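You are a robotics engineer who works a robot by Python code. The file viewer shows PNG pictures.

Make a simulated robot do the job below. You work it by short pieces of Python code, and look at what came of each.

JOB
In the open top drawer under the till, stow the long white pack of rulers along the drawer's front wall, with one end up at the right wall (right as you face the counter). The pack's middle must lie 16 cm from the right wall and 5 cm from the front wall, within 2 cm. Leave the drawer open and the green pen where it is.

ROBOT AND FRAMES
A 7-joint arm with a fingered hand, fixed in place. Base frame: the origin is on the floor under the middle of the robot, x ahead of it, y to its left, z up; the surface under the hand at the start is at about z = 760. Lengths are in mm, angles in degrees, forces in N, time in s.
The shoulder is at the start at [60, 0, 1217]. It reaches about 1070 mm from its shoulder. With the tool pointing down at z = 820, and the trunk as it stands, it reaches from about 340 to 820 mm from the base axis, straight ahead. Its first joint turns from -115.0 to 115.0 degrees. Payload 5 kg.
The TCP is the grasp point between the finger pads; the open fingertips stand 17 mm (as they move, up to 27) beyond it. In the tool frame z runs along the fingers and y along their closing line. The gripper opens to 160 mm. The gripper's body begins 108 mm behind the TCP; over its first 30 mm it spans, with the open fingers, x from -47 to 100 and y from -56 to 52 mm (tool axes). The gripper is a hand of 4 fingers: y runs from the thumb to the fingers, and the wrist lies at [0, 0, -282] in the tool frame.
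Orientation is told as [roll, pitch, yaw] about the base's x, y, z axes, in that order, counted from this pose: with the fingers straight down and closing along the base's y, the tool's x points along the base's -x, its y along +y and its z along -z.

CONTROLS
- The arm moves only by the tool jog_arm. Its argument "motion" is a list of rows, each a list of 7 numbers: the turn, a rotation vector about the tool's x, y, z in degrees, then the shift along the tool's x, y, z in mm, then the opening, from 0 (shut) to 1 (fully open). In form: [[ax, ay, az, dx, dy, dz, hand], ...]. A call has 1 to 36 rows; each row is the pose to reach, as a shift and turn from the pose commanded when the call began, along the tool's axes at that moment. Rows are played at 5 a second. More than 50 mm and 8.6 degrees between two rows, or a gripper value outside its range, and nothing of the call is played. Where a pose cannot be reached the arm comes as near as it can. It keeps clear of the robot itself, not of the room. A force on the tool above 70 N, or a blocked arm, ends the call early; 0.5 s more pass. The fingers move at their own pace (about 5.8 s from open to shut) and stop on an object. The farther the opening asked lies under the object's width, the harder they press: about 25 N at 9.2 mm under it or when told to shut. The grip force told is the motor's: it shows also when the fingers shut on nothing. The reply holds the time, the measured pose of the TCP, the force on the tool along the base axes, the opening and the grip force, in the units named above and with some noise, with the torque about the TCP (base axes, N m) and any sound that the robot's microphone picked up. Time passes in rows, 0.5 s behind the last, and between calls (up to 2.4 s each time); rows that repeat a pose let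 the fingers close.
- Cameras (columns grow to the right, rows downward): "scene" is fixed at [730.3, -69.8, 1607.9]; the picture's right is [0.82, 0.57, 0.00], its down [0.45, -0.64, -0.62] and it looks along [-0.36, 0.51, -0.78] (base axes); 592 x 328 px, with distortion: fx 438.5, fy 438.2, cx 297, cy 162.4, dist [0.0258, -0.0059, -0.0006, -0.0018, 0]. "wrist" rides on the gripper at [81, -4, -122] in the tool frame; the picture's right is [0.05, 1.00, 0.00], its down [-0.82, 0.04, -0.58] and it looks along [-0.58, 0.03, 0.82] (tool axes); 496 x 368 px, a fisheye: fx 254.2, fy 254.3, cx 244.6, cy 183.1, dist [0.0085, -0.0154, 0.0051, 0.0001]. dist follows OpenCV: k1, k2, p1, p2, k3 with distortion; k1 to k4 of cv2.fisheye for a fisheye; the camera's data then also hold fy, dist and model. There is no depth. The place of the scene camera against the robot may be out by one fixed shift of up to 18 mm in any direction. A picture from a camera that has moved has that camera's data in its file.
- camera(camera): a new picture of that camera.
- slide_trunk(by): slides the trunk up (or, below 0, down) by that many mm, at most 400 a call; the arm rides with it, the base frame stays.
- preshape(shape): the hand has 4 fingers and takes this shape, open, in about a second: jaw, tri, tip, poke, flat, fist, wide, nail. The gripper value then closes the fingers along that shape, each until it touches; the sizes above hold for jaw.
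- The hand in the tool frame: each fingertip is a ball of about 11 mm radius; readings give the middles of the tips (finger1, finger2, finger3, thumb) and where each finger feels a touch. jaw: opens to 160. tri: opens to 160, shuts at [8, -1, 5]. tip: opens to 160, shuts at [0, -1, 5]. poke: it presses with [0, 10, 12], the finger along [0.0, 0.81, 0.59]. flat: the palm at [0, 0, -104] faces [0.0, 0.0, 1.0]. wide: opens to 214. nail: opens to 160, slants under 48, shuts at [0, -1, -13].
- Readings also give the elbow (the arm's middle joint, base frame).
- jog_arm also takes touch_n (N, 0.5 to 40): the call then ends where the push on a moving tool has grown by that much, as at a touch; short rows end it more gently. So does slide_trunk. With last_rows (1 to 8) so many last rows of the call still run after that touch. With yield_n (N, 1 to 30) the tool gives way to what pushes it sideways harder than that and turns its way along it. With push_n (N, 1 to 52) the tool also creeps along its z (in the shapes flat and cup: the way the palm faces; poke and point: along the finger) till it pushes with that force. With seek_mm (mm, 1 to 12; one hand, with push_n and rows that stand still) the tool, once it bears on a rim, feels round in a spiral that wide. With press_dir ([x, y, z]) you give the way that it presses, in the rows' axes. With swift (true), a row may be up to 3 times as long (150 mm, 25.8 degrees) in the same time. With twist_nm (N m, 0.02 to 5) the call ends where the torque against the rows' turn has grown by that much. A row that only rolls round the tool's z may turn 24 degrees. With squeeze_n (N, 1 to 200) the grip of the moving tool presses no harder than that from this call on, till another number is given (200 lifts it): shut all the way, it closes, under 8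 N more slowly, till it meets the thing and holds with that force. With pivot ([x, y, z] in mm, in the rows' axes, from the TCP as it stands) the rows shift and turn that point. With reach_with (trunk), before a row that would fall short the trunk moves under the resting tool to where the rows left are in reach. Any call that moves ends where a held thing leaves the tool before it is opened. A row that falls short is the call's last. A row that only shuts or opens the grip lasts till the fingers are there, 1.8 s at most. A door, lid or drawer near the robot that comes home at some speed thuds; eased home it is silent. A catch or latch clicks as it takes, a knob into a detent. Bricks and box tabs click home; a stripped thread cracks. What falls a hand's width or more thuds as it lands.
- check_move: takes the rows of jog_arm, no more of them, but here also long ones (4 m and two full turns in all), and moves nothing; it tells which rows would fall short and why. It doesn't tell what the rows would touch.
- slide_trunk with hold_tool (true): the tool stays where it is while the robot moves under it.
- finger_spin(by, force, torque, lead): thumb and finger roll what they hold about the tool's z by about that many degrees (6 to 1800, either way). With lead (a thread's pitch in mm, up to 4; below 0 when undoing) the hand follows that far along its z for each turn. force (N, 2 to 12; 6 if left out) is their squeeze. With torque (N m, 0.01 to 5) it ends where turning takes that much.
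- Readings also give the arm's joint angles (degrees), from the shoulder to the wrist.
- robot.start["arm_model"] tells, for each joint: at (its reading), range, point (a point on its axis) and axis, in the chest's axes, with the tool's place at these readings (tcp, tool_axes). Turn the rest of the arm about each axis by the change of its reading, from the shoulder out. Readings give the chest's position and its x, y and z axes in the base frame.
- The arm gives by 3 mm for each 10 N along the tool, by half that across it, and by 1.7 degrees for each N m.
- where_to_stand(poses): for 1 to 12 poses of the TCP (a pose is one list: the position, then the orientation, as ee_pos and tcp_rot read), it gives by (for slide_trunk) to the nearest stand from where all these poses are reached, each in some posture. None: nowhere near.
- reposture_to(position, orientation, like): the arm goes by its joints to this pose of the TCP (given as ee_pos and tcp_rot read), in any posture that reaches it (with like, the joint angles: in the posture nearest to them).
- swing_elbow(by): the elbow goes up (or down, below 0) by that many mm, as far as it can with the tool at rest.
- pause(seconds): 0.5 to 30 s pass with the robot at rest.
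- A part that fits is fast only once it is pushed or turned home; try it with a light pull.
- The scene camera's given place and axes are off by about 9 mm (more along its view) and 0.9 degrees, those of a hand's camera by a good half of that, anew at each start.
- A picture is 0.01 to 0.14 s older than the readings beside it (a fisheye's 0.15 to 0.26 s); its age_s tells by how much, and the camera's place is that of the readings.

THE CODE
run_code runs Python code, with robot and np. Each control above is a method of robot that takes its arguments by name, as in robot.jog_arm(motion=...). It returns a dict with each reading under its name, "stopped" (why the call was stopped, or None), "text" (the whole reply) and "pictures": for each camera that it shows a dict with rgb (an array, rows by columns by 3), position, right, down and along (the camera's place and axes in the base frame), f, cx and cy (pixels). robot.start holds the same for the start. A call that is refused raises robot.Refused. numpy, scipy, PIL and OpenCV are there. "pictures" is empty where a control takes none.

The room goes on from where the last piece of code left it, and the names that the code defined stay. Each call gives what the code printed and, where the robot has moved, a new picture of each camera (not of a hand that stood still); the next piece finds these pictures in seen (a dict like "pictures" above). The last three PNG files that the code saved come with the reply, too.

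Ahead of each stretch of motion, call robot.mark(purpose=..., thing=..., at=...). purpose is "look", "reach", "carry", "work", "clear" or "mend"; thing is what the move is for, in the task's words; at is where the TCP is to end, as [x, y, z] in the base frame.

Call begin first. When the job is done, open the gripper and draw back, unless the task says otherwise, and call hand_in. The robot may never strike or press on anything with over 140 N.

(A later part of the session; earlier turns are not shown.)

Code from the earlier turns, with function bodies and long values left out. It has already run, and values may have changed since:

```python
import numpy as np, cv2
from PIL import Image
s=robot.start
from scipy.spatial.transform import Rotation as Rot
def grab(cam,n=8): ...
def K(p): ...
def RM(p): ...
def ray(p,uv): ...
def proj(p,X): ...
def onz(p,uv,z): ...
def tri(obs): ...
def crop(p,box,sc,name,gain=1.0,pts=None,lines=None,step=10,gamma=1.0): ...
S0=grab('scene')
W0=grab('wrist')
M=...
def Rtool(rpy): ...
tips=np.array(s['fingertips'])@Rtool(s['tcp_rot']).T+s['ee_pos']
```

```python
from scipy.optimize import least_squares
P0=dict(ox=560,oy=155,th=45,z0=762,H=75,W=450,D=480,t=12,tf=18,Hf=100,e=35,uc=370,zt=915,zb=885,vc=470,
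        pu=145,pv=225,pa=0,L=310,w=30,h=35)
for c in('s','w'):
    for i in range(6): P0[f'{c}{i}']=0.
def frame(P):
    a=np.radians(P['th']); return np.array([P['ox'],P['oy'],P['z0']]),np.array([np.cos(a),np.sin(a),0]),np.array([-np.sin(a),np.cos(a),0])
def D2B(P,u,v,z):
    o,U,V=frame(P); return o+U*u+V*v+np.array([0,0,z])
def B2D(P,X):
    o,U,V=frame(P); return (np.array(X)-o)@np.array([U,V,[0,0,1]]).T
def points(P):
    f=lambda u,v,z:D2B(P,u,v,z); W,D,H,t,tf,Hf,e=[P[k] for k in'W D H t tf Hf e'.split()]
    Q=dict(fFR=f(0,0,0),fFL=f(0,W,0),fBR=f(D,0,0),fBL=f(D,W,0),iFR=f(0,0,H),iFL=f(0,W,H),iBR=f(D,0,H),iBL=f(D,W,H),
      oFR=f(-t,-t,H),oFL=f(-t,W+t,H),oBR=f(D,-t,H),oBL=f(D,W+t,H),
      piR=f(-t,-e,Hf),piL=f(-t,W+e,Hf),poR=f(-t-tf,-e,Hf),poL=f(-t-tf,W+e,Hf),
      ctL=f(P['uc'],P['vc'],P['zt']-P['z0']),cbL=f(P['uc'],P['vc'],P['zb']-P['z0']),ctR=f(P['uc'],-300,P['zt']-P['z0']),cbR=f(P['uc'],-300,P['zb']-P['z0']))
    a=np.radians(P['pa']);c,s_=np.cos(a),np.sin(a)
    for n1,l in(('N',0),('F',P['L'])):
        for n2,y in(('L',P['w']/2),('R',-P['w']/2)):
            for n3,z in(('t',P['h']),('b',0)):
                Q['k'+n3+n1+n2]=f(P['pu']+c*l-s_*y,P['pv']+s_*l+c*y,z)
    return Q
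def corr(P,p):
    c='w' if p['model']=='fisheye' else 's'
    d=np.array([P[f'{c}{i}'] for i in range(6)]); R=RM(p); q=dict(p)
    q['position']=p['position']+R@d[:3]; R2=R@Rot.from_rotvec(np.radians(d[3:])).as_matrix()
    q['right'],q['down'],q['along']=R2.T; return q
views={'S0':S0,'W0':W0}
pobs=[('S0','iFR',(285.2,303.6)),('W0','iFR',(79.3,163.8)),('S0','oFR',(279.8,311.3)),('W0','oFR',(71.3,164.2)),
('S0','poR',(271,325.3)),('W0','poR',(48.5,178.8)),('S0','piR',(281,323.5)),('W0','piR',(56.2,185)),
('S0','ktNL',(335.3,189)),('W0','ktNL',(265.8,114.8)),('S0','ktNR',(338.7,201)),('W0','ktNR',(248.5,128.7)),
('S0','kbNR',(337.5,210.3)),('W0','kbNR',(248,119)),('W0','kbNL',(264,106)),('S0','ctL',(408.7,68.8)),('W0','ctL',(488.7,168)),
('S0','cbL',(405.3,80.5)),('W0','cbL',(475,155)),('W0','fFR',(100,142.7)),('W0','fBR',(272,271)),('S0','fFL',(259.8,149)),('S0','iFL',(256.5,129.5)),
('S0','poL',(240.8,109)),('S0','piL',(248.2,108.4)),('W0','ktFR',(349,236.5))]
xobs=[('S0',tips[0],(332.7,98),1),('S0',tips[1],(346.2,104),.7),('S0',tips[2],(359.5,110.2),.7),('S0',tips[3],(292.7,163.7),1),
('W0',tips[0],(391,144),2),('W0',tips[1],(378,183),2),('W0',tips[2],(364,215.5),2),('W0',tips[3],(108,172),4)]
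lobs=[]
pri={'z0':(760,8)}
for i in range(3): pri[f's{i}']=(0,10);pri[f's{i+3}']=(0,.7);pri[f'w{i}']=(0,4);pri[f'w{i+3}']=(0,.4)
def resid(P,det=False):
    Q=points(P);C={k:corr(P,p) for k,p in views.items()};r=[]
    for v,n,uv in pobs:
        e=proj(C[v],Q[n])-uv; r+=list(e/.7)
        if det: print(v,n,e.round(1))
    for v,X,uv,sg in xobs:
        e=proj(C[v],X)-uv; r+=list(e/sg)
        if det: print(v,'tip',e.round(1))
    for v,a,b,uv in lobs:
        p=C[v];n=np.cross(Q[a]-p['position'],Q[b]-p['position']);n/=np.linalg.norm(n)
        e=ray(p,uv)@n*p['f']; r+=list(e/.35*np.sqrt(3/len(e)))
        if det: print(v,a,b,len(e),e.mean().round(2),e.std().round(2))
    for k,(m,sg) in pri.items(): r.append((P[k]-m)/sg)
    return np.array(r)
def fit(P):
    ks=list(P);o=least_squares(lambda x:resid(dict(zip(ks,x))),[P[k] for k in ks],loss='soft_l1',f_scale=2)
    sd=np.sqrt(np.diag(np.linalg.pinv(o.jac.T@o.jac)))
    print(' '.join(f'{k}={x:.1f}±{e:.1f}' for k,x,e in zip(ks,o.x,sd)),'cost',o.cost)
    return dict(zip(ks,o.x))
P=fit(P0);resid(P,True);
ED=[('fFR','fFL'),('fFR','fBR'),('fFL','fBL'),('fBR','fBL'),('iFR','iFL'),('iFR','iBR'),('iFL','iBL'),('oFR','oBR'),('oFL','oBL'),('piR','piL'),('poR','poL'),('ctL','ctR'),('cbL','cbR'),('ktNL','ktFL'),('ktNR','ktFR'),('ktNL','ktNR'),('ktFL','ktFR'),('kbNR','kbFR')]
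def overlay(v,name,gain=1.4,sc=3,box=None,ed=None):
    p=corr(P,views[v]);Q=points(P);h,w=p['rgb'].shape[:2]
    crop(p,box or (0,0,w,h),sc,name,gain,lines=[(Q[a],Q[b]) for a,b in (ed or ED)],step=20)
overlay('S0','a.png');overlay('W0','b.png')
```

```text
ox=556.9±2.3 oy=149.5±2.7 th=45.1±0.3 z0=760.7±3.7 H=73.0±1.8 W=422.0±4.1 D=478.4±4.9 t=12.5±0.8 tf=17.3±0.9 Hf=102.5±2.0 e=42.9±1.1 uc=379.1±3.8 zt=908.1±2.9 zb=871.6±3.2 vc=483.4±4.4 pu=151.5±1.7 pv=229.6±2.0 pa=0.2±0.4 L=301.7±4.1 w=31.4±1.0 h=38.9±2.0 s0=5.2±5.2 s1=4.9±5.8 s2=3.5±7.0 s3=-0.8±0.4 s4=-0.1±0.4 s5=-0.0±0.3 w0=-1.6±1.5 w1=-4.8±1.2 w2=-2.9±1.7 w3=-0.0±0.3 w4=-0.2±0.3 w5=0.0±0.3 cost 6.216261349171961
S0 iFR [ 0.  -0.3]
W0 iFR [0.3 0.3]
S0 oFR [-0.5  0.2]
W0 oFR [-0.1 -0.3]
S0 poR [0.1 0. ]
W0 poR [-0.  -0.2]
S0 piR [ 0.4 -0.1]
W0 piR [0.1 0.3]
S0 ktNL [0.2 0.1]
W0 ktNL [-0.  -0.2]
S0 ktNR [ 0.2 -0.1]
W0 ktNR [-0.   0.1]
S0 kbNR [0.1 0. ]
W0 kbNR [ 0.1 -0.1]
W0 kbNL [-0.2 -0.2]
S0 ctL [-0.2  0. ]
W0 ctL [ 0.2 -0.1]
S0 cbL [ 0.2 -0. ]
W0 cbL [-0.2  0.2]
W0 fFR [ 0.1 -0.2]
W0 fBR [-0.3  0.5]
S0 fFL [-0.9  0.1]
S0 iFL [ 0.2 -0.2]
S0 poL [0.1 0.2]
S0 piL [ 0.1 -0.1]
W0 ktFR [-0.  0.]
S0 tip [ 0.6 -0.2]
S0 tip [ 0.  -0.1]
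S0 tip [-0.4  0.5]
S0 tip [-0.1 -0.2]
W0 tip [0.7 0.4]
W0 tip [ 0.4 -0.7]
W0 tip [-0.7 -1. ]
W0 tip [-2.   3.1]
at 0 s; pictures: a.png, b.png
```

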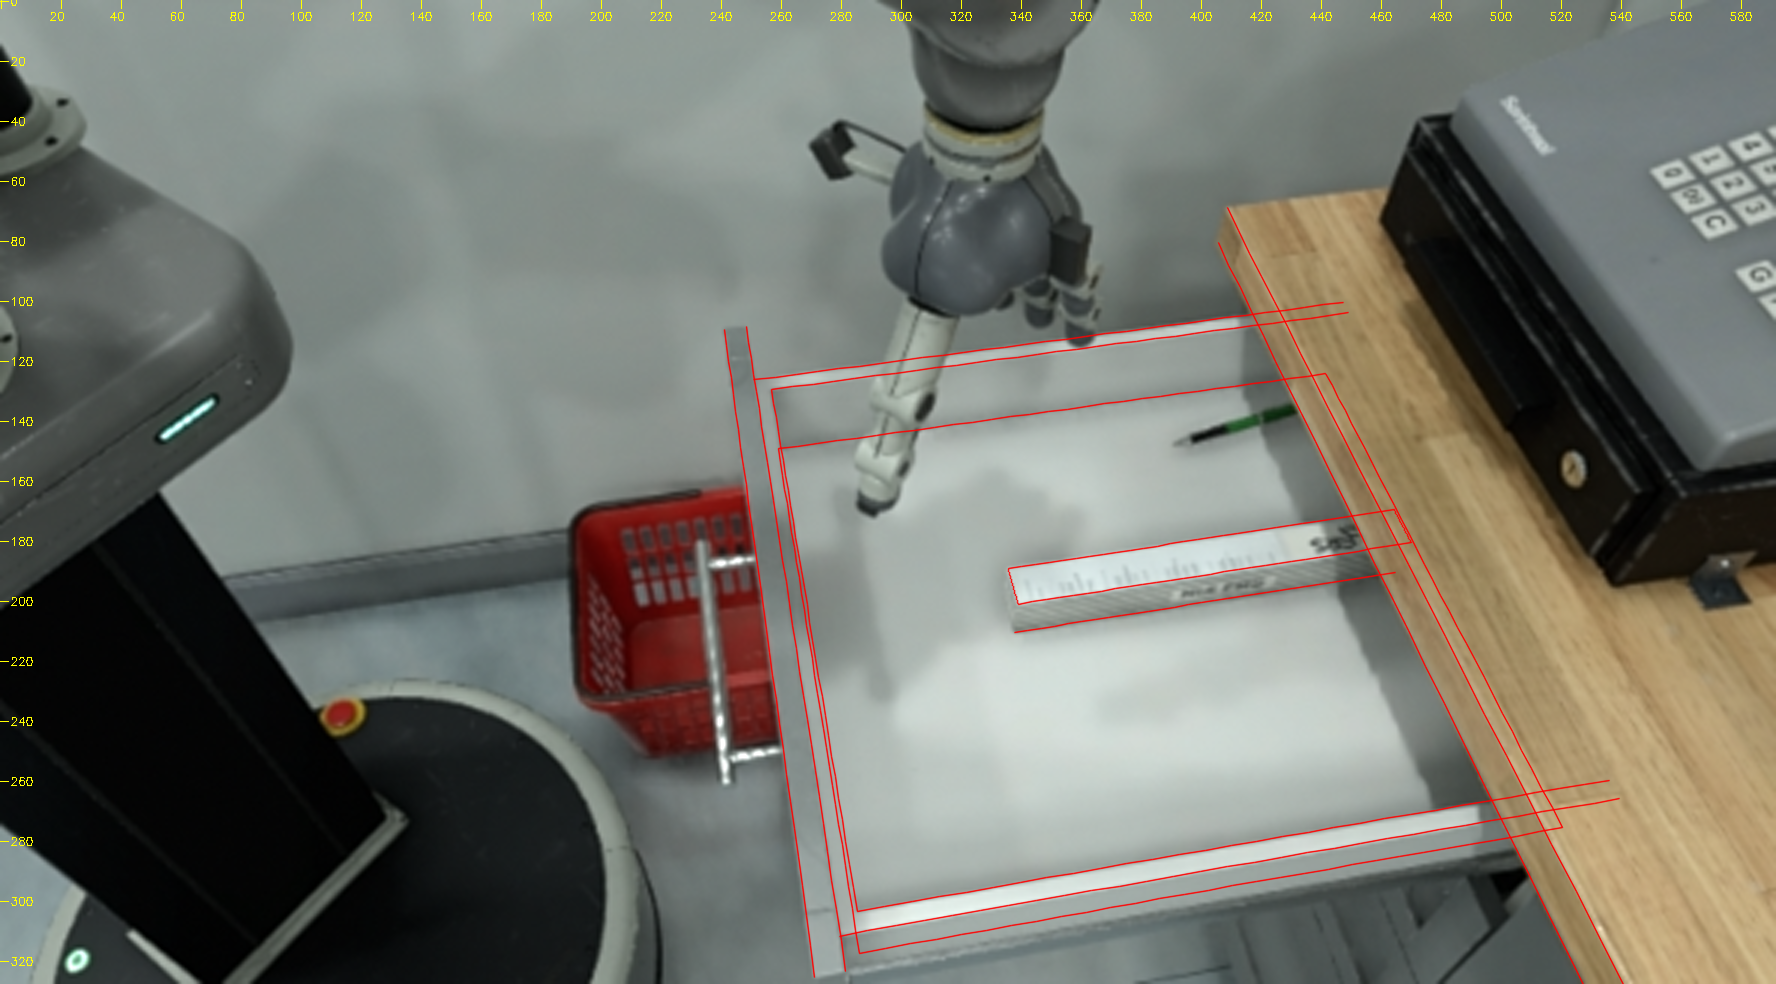

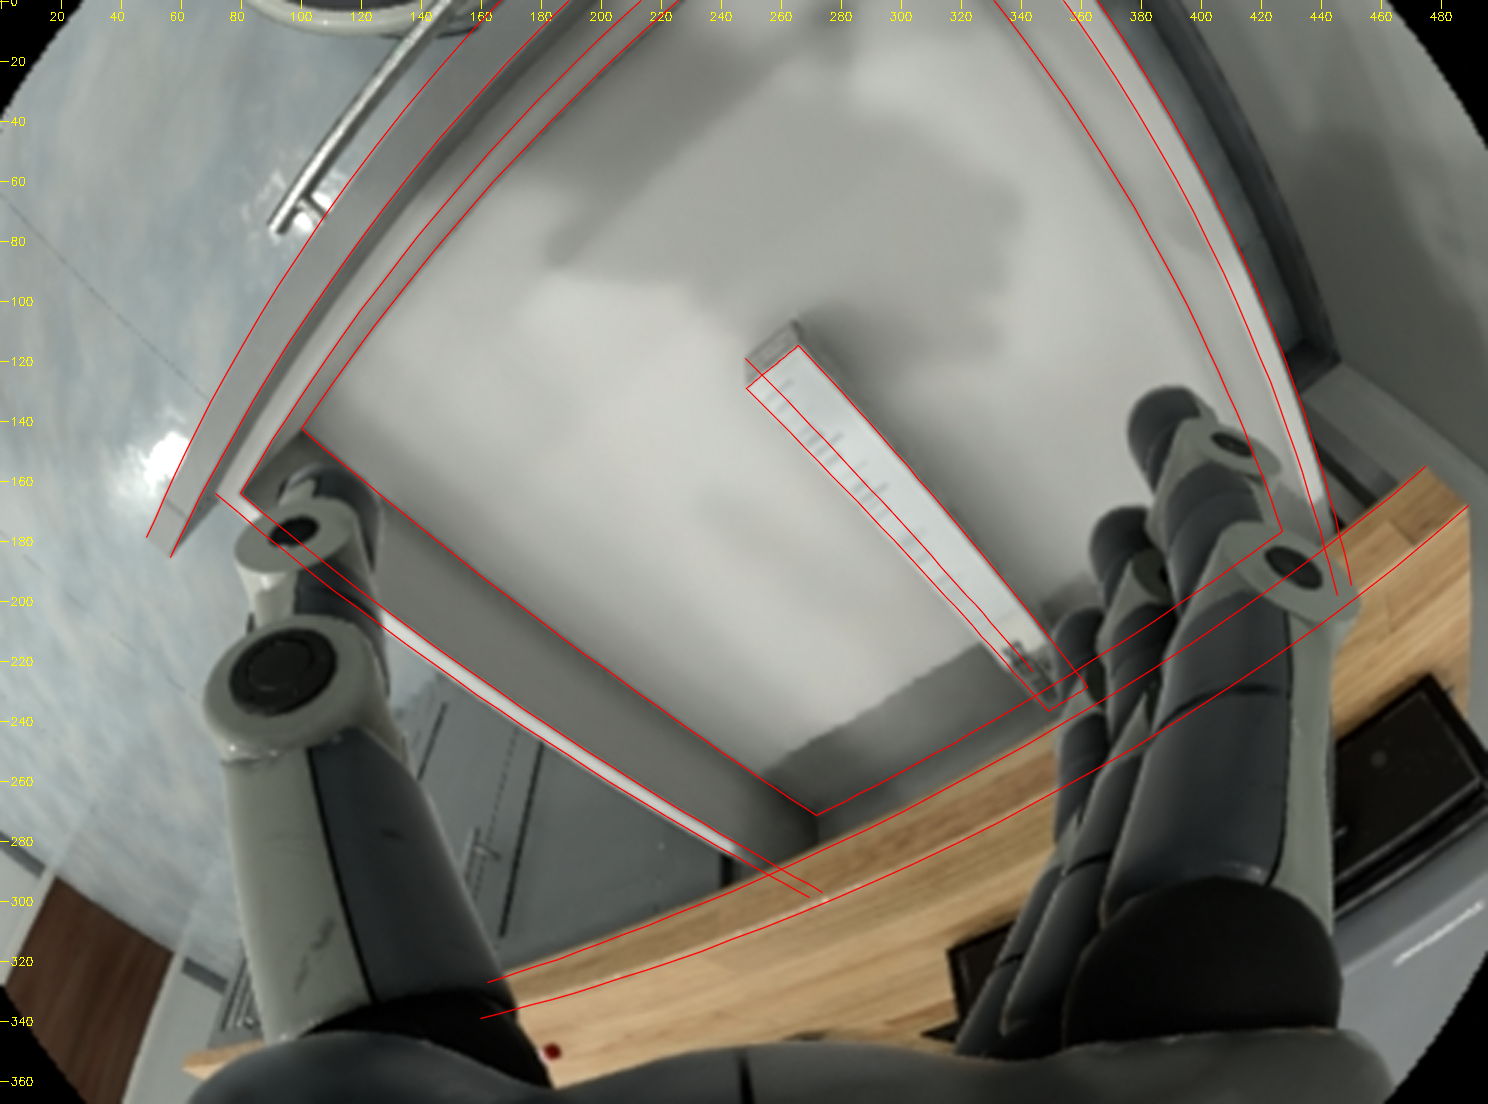

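```python
from scipy.ndimage import map_coordinates,gaussian_filter
def edge(v,a,b,t0,t1,n=25,rng=2.5,sign=0,thr=1.2):
    p=corr(P,views[v]);Q=points(P);g=gaussian_filter(np.array(p['rgb'],float),(.6,.6,0));out=[]
    for t in np.linspace(t0,t1,n):
        q=proj(p,Q[a]+(Q[b]-Q[a])*t);q2=proj(p,Q[a]+(Q[b]-Q[a])*(t+.002));d=(q2-q)/np.linalg.norm(q2-q);nn=np.array([-d[1],d[0]])
        if not(4<q[0]<g.shape[1]-4 and 4<q[1]<g.shape[0]-4): continue
        ss=np.arange(-rng,rng+.01,.1)
        f=lambda o:np.mean([[map_coordinates(g[...,c],[q[1]+(ss+o)*nn[1]+k*d[1],q[0]+(ss+o)*nn[0]+k*d[0]],order=1) for c in range(3)] for k in(-1.5,-.5,.5,1.5)],0)
        gr=f(.5)-f(-.5); gr=np.sqrt((gr**2).mean(0)) if sign==0 else sign*gr.mean(0)
        i=gr.argmax()
        if 0<i<len(ss)-1 and gr[i]>thr: out.append(q+ss[i]*nn)
    out=np.array(out)
    if len(out)<5: print('few',v,a,b);return []
    for _ in range(2):
        D=ray(p,out);nv=np.linalg.svd(D)[2][-1];e=D@nv*p['f'];out=out[abs(e)<max(.35,2*e.std())]
    return [(v,a,b,out)]
lobs=[]
for e_ in [('S0','ktNL','ktFL',.05,.75),('S0','ktNR','ktFR',.05,.75),('S0','kbNR','kbFR',.05,.75),('S0','iFR','iBR',.03,.75),('S0','oFR','oBR',.05,.75),
 ('S0','iFL','iBL',.55,.75),('S0','oFL','oBL',.58,.75),('S0','poR','poL',.05,.6),('S0','cbL','cbR',.03,.65),
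 ('W0','ktNL','ktFL',.05,.75),('W0','ktNR','ktFR',.05,.75),('W0','poR','poL',.2,.55),('W0','piR','piL',.1,.55),('W0','fFR','fFL',.05,.65),('W0','iFR','iFL',.03,.4),
 ('W0','fFR','fBR',.15,.75),('W0','iFR','iBR',.25,.75),('W0','oFR','oBR',.27,.75),('W0','oFL','oBL',.3,.65),('W0','cbL','cbR',.4,.8)]:
    lobs+=edge(*e_,rng=3.5 if e_[1] in('cbL',) else 2.5)
P=fit(P);resid(P,True);
Wc=corr(P,W0);Sc=corr(P,S0);R0=Rtool(s['tcp_rot']);p0=np.array(s['ee_pos'])
def ontoolx(p,uv,x,R,t):
    o=(p['position']-t)@R;d=ray(p,uv)@R;return o+d*(x-o[0])/d[0]
for x in(12,15,18):
    print(x,[ontoolx(Wc,uv,x,R0,p0).round() for uv in[(97.5,177),(93.7,222.7)]],[ontoolx(Sc,uv,-x,R0,p0).round() for uv in[(301,155.5),(308,135.3)]],ontoolx(Sc,(311,100),0,R0,p0).round())
    print('  f',[ontoolx(Wc,uv,30+x-2,R0,p0).round() for uv in[(410.5,147.5),(431,189)]])
print('pen',B2D(P,onz(Sc,[(391,148),(432,135.5)],P['z0']+5)).round())
```

```text
few S0 iFL iBL
ox=556.8±2.0 oy=148.9±2.5 th=45.0±0.3 z0=761.2±2.6 H=75.6±0.8 W=419.8±3.3 D=479.5±4.5 t=12.2±0.3 tf=17.1±0.4 Hf=104.9±1.3 e=42.2±0.8 uc=378.7±3.5 zt=907.7±2.4 zb=870.3±2.7 vc=484.8±4.0 pu=151.1±1.3 pv=229.4±1.8 pa=0.0±0.2 L=301.1±3.8 w=31.9±0.4 h=40.1±0.9 s0=3.4±4.0 s1=6.9±3.0 s2=7.6±6.5 s3=-0.6±0.2 s4=0.0±0.3 s5=-0.1±0.3 w0=-1.2±1.3 w1=-4.6±0.9 w2=-4.1±1.4 w3=-0.1±0.1 w4=-0.4±0.2 w5=-0.1±0.2 cost 26.702029922507855
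S0 iFR [-0.4  0.1]
W0 iFR [0.1 0.4]
S0 oFR [-0.8  0.5]
W0 oFR [-0.1 -0.2]
S0 poR [-0.2  0.1]
W0 poR [ 0.2 -0.2]
S0 piR [0.1 0. ]
W0 piR [0.2 0.2]
S0 ktNL [0.  0.2]
W0 ktNL [0.1 0.1]
S0 ktNR [0.  0.2]
W0 ktNR [-0.2  0.5]
S0 kbNR [-0.1  0.7]
W0 kbNR [ 0.1 -0.1]
W0 kbNL [ 0.1 -0.2]
S0 ctL [-0.3  0.1]
W0 ctL [ 0.3 -0.1]
S0 cbL [-0.   0.3]
W0 cbL [-0.4 -0.1]
W0 fFR [ 0.7 -0.9]
W0 fBR [-0.2  0.4]
S0 fFL [-1.2  0.9]
S0 iFL [-0.1 -0.2]
S0 poL [-0.   0.2]
S0 piL [-0.1 -0.1]
W0 ktFR [-1.   0.8]
S0 tip [ 0.6 -0.4]
S0 tip [ 0.1 -0.4]
S0 tip [-0.2  0.3]
S0 tip [-0.2 -0.3]
W0 tip [0.  0.5]
W0 tip [-0.1 -0.9]
W0 tip [-1.2 -1.4]
W0 tip [-0.8  2.2]
S0 ktNL ktFL 25 -0.02 0.14
S0 ktNR ktFR 25 0.03 0.16
S0 kbNR kbFR 23 0.0 0.15
S0 iFR iBR 25 0.12 0.1
S0 oFR oBR 25 -0.04 0.09
S0 oFL oBL 25 0.04 0.17
S0 poR poL 23 -0.23 0.19
S0 cbL cbR 24 0.05 0.27
W0 ktNL ktFL 25 -0.0 0.06
W0 ktNR ktFR 24 0.13 0.13
W0 poR poL 22 0.12 0.23
W0 piR piL 25 -0.1 0.19
W0 fFR fFL 23 0.41 0.67
W0 iFR iFL 25 -0.31 0.15
W0 fFR fBR 24 -0.08 0.09
W0 iFR iBR 25 -0.05 0.08
W0 oFR oBR 25 0.02 0.09
W0 oFL oBL 25 0.0 0.06
W0 cbL cbR 24 0.05 0.17
12 [array([ 12., -84., -18.]), array([ 12., -68., -53.])] [array([-12., -83., -17.]), array([-12., -63., -50.])] [   0.  -38. -104.]
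  f [array([ 40.,  86., -17.]), array([ 40.,  73., -55.])]
15 [array([ 15., -81., -22.]), array([ 15., -66., -56.])] [array([-15., -87., -23.]), array([-15., -68., -56.])] [   0.  -38. -104.]
  f [array([ 43.,  80., -24.]), array([ 43.,  68., -60.])]
18 [array([ 18., -78., -26.]), array([ 18., -63., -58.])] [array([-18., -92., -30.]), array([-18., -72., -62.])] [   0.  -38. -104.]
  f [array([ 46.,  74., -31.]), array([ 46.,  63., -64.])]
pen [[323. 364.   5.]
 [437. 386.   5.]]
at 0 s; pictures: none, as the robot has not moved
```

```python
from scipy.spatial.transform import Slerp
def rpy_of(R): return Rot.from_matrix(R@np.diag([-1.,1,-1])).as_euler('xyz',degrees=True)
cmd=dict(p=np.array(s['ee_pos']),R=Rtool([0,0,0]),g=1.0)
def rows_of(poses):
    return [list(map(float,np.r_[np.degrees(Rot.from_matrix(cmd['R'].T@R).as_rotvec()),cmd['R'].T@(p-cmd['p']),g])) for p,R,g in poses]
G=D2B(P,300,229.4,28);T=D2B(P,52,160,28);print(G,T)
for roll in(0,-12):
    print(Rtool([roll,0,-45]).round(2))
    print(robot.where_to_stand(poses=[list(map(float,G))+[roll,0,45],list(map(float,T))+[roll,0,-45]])['text'])
    print(robot.check_move(motion=rows_of([(G+[0,0,80],Rtool([roll,0,45]),.4),(G,Rtool([roll,0,45]),.4),(T,Rtool([roll,0,-45]),.4)]))['text'])
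am=s['arm_model']
def fk(q,chest=np.array(s['chest position'])):
    Rr=np.eye(3);t=np.zeros(3);pts=[]
    for i in range(7):
        a=np.array(am['axis'][i]);pt=np.array(am['point'][i]);pts.append(Rr@pt+t+chest)
        Ri=Rot.from_rotvec(a/np.linalg.norm(a)*np.radians(q[i]-am['at'][i])).as_matrix()
        t=t+Rr@(pt-Ri@pt);Rr=Rr@Ri
    return Rr@np.array(am['tcp'])+t+chest,Rr@np.array(am['tool_axes']).T,np.array(pts)
pp=np.array(am['point']);print(np.linalg.norm(pp[3]-pp[1]),np.linalg.norm(pp[5]-pp[3]),np.linalg.norm(G+[0,0,282]-[60,0,1217]))
```

```text
[606.64155906 523.25304365 789.20810668] [480.37512591 298.80450198 789.20810668]
[[-0.71  0.71  0.  ]
 [ 0.71  0.71  0.  ]
 [ 0.    0.   -1.  ]]
by: None
every row is in reach
fingertips at the last pose, as now bent (base frame): [[522.0, 383.0, 782.0], [544.0, 362.0, 782.0], [565.0, 341.0, 782.0], [415.0, 233.0, 785.0]]
[[-0.71  0.69 -0.15]
 [ 0.71  0.69 -0.15]
 [ 0.   -0.21 -0.98]]
by: None
every row is in reach
fingertips at the last pose, as now bent (base frame): [[520.0, 381.0, 763.0], [541.0, 360.0, 763.0], [562.0, 338.0, 763.0], [416.0, 234.0, 804.0]]
388.9210845402959 395.1652059582169 770.6270290724422
at 0 s; pictures: scene, wrist
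```

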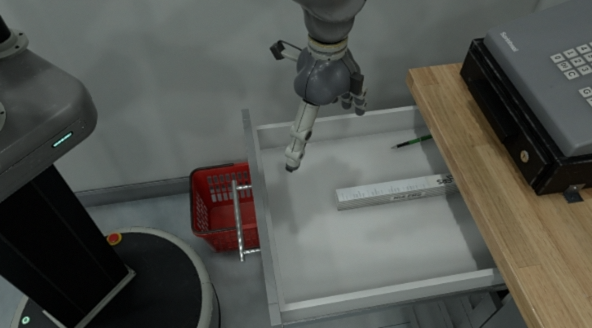

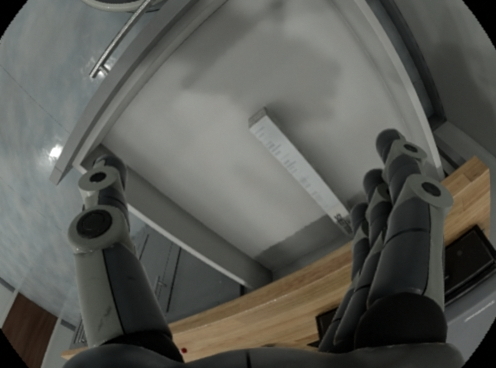

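```python
def ease(t): return t*t*(3-2*t)
def seg(p1,R1,g1,n,start=None,e=ease):
    p0_,R0_,g0=start or (cmd['p'],cmd['R'],cmd['g'])
    sl=Slerp([0,1],Rot.from_matrix([R0_,R1]))
    return [(p0_+(p1-p0_)*e(t),sl(e(t)).as_matrix(),g0+(g1-g0)*t) for t in np.arange(1,n+1)/n]
def play(poses,**kw):
    global last
    r=robot.jog_arm(motion=rows_of(poses),**kw);last=r
    if r['stopped']: cmd.update(p=np.array(r['ee_pos']),R=Rtool(r['tcp_rot']),g=poses[-1][2])
    else: cmd.update(p=poses[-1][0],R=poses[-1][1],g=poses[-1][2])
    print(r['text']);print('stopped',r['stopped'],'drawer coords',B2D(P,r['ee_pos']).round(1),'cmd',cmd['p'].round(1));return r
Hv=D2B(P,290,229.4,95)
robot.mark(purpose='reach',thing='long white pack of rulers',at=list(map(float,Hv)))
r1=play(seg(Hv,Rtool([-10,0,45]),58/160,18))
S1=grab('scene');W1=grab('wrist');views.update(S1=S1,W1=W1)
overlay('S1','a.png');overlay('W1','b.png')
```

```text
t: 4.1
ee_pos: [600.1, 516.6, 856.3]
tcp_rot: [-9.7, 0.2, 45.0]
ft_force: [0.4, 0.0, -0.1]
ft_torque: [-0.01, 0.04, 0.01]
finger_gap: 59.8
grip_force: 7.5
shape: jaw
fingertips: [[29.7, 41.5, 6.0], [-0.1, 41.6, 6.1], [-30.2, 41.1, 5.9], [0.1, -41.5, 4.3]]
joint angles: [-37.9, 76.2, 25.4, 44.1, -60.2, 78.6, -95.6]
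elbow: [352.4, 251.0, 1271.6]
joints allow a turn about the tool's z of: [280.0, -80.0]
trunk travel left (down, up): [-826.0, 164.0]
chest position: [0.1, 0.7, 1216.6]
chest axes: [[1.0, 0.0, -0.0002], [0.0, 1.0, -0.0004], [0.0002, 0.0004, 1.0]]
stopped None drawer coords [290.7 229.3  95.1] cmd [599.6 516.2 856.2]
at 4 s; pictures: scene, wrist, a.png, b.png
```

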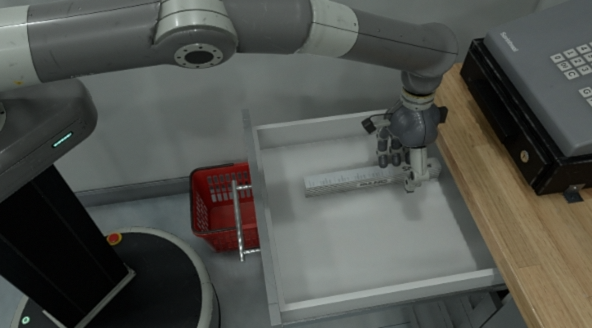

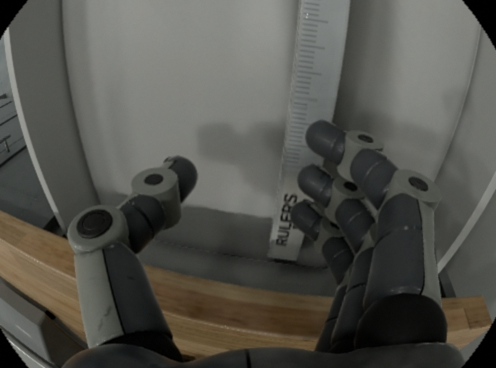

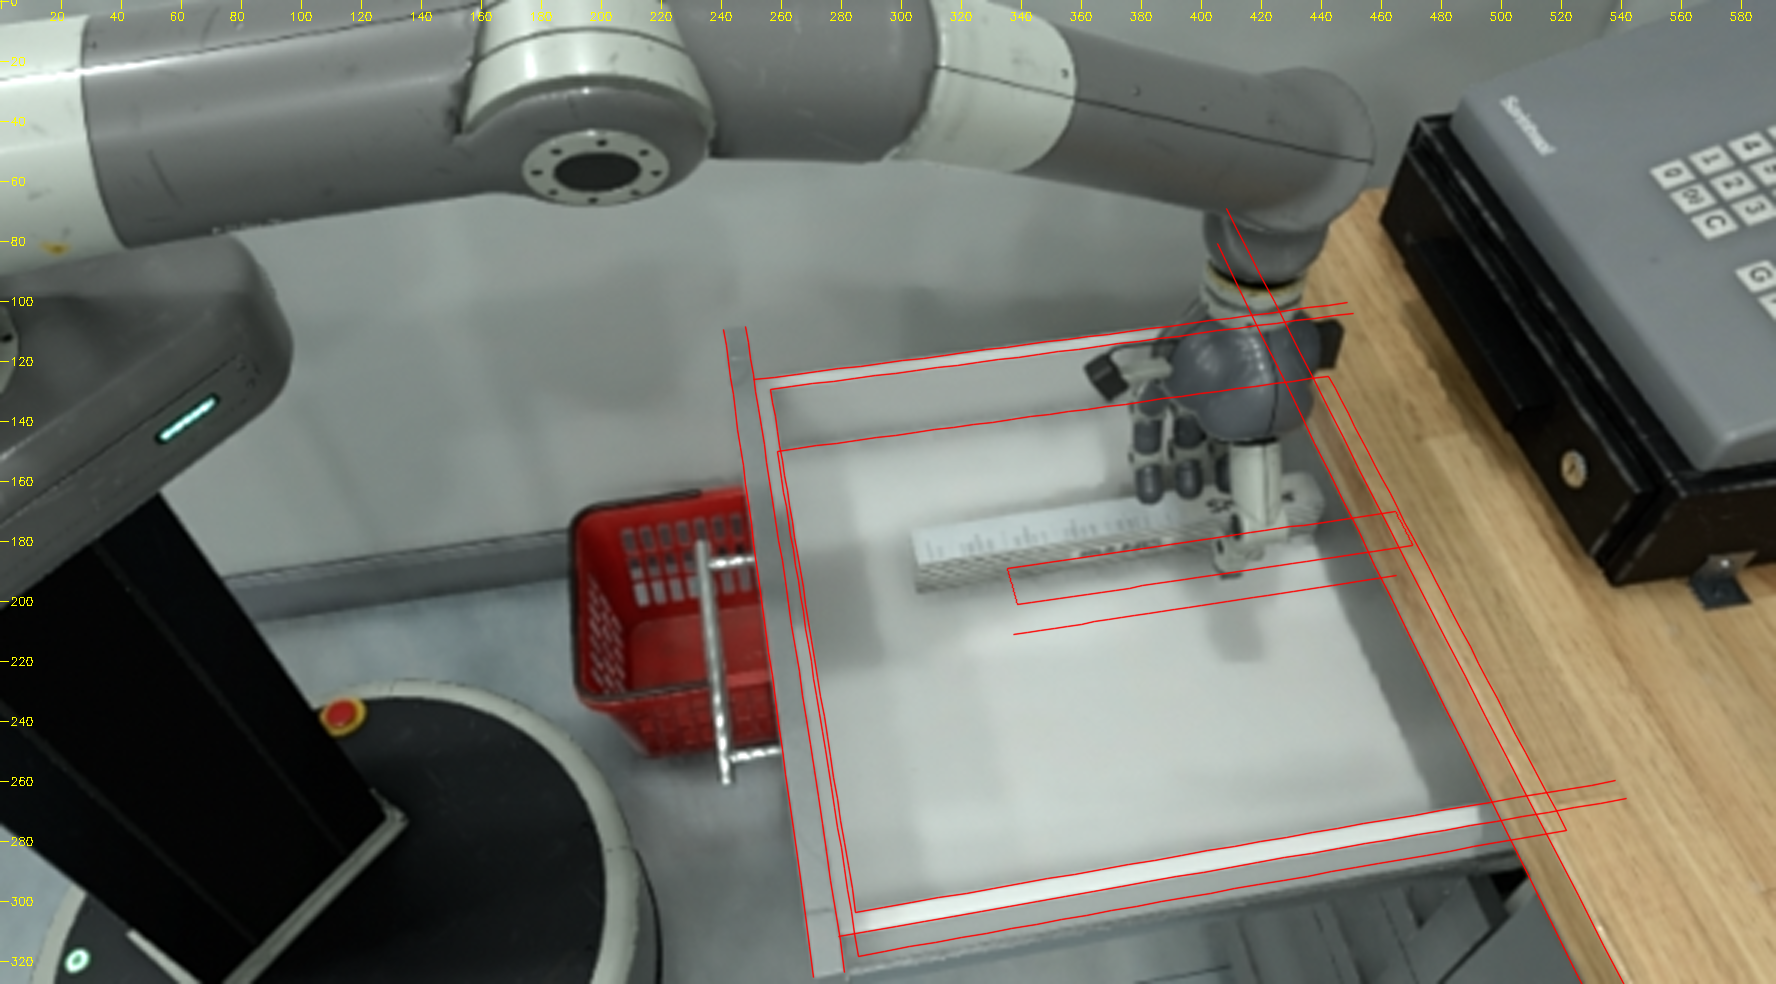

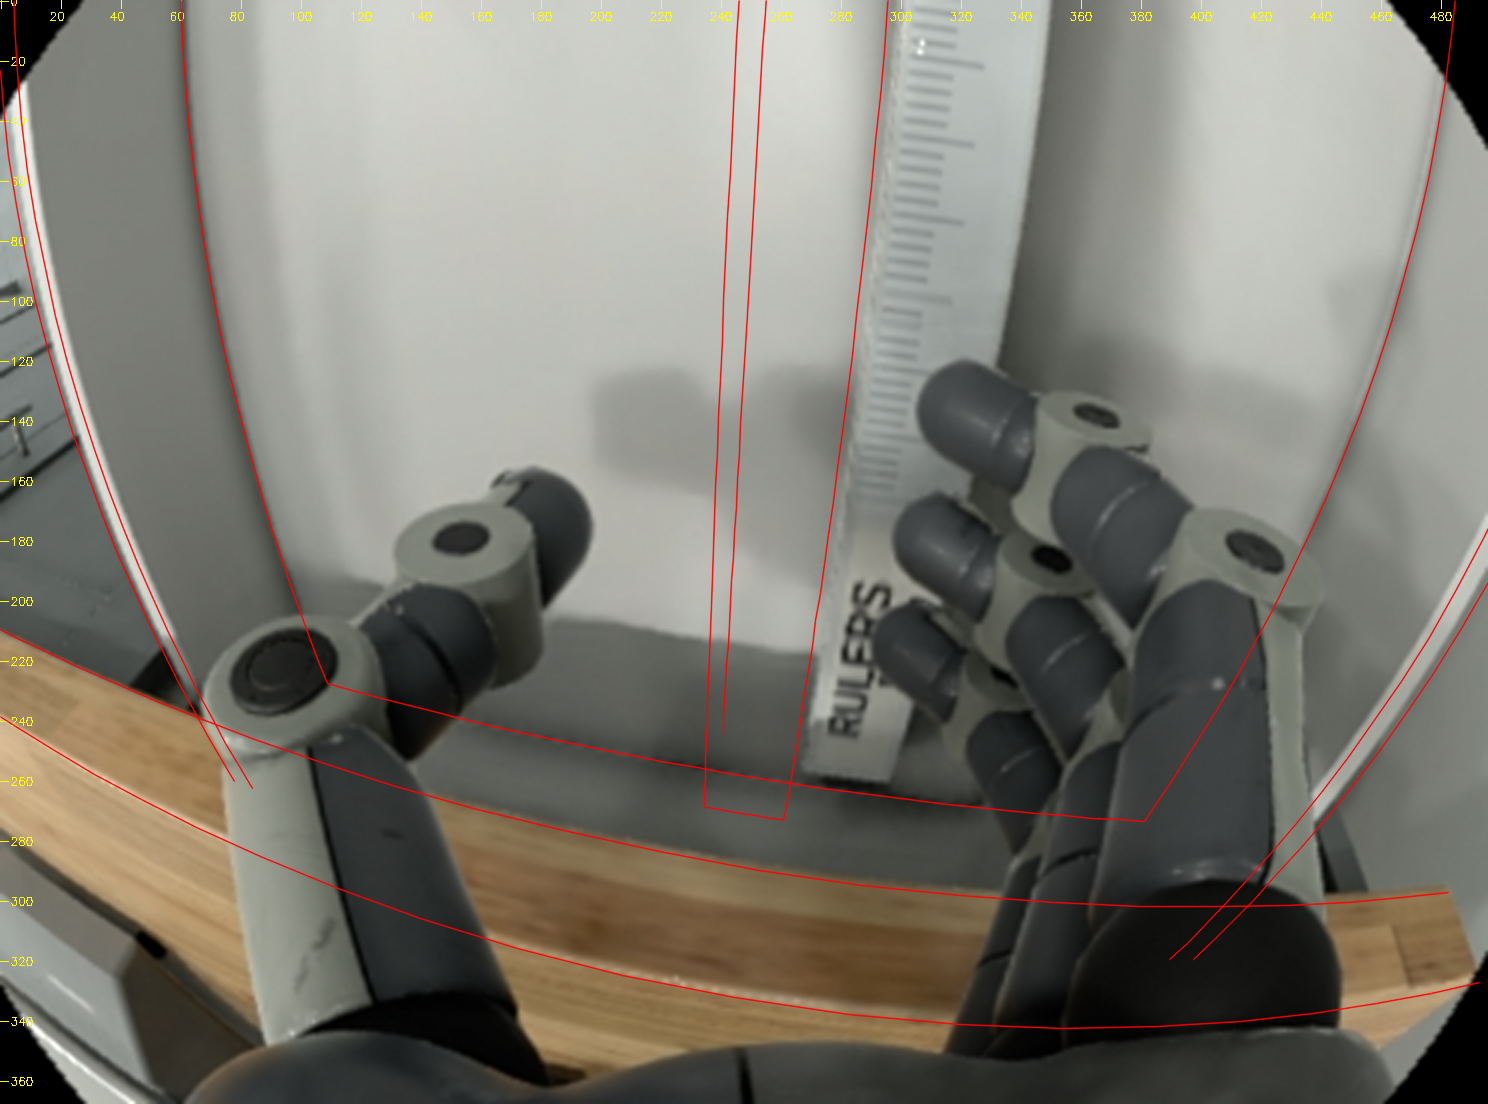

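```python
S1b=grab('scene');W1b=grab('wrist')
print(np.abs(S1b['rgb']-S1['rgb']).max(),np.abs(W1b['rgb']-W1['rgb']).max(), np.abs(seen['scene']['rgb']-S1b['rgb'])[170:200,295:330].max())
crop(S1b,(290,110,460,215),8,'a.png',1.6)
crop(W1b,(220,110,400,290),7,'b.png',1.9)
crop(W1b,(50,140,220,270),8,'c.png',1.7)
print(robot.camera(camera='scene')['text'])
```

```text
1.875 6.375 2.875
taken
at 4 s; pictures: a.png, b.png, c.png
```

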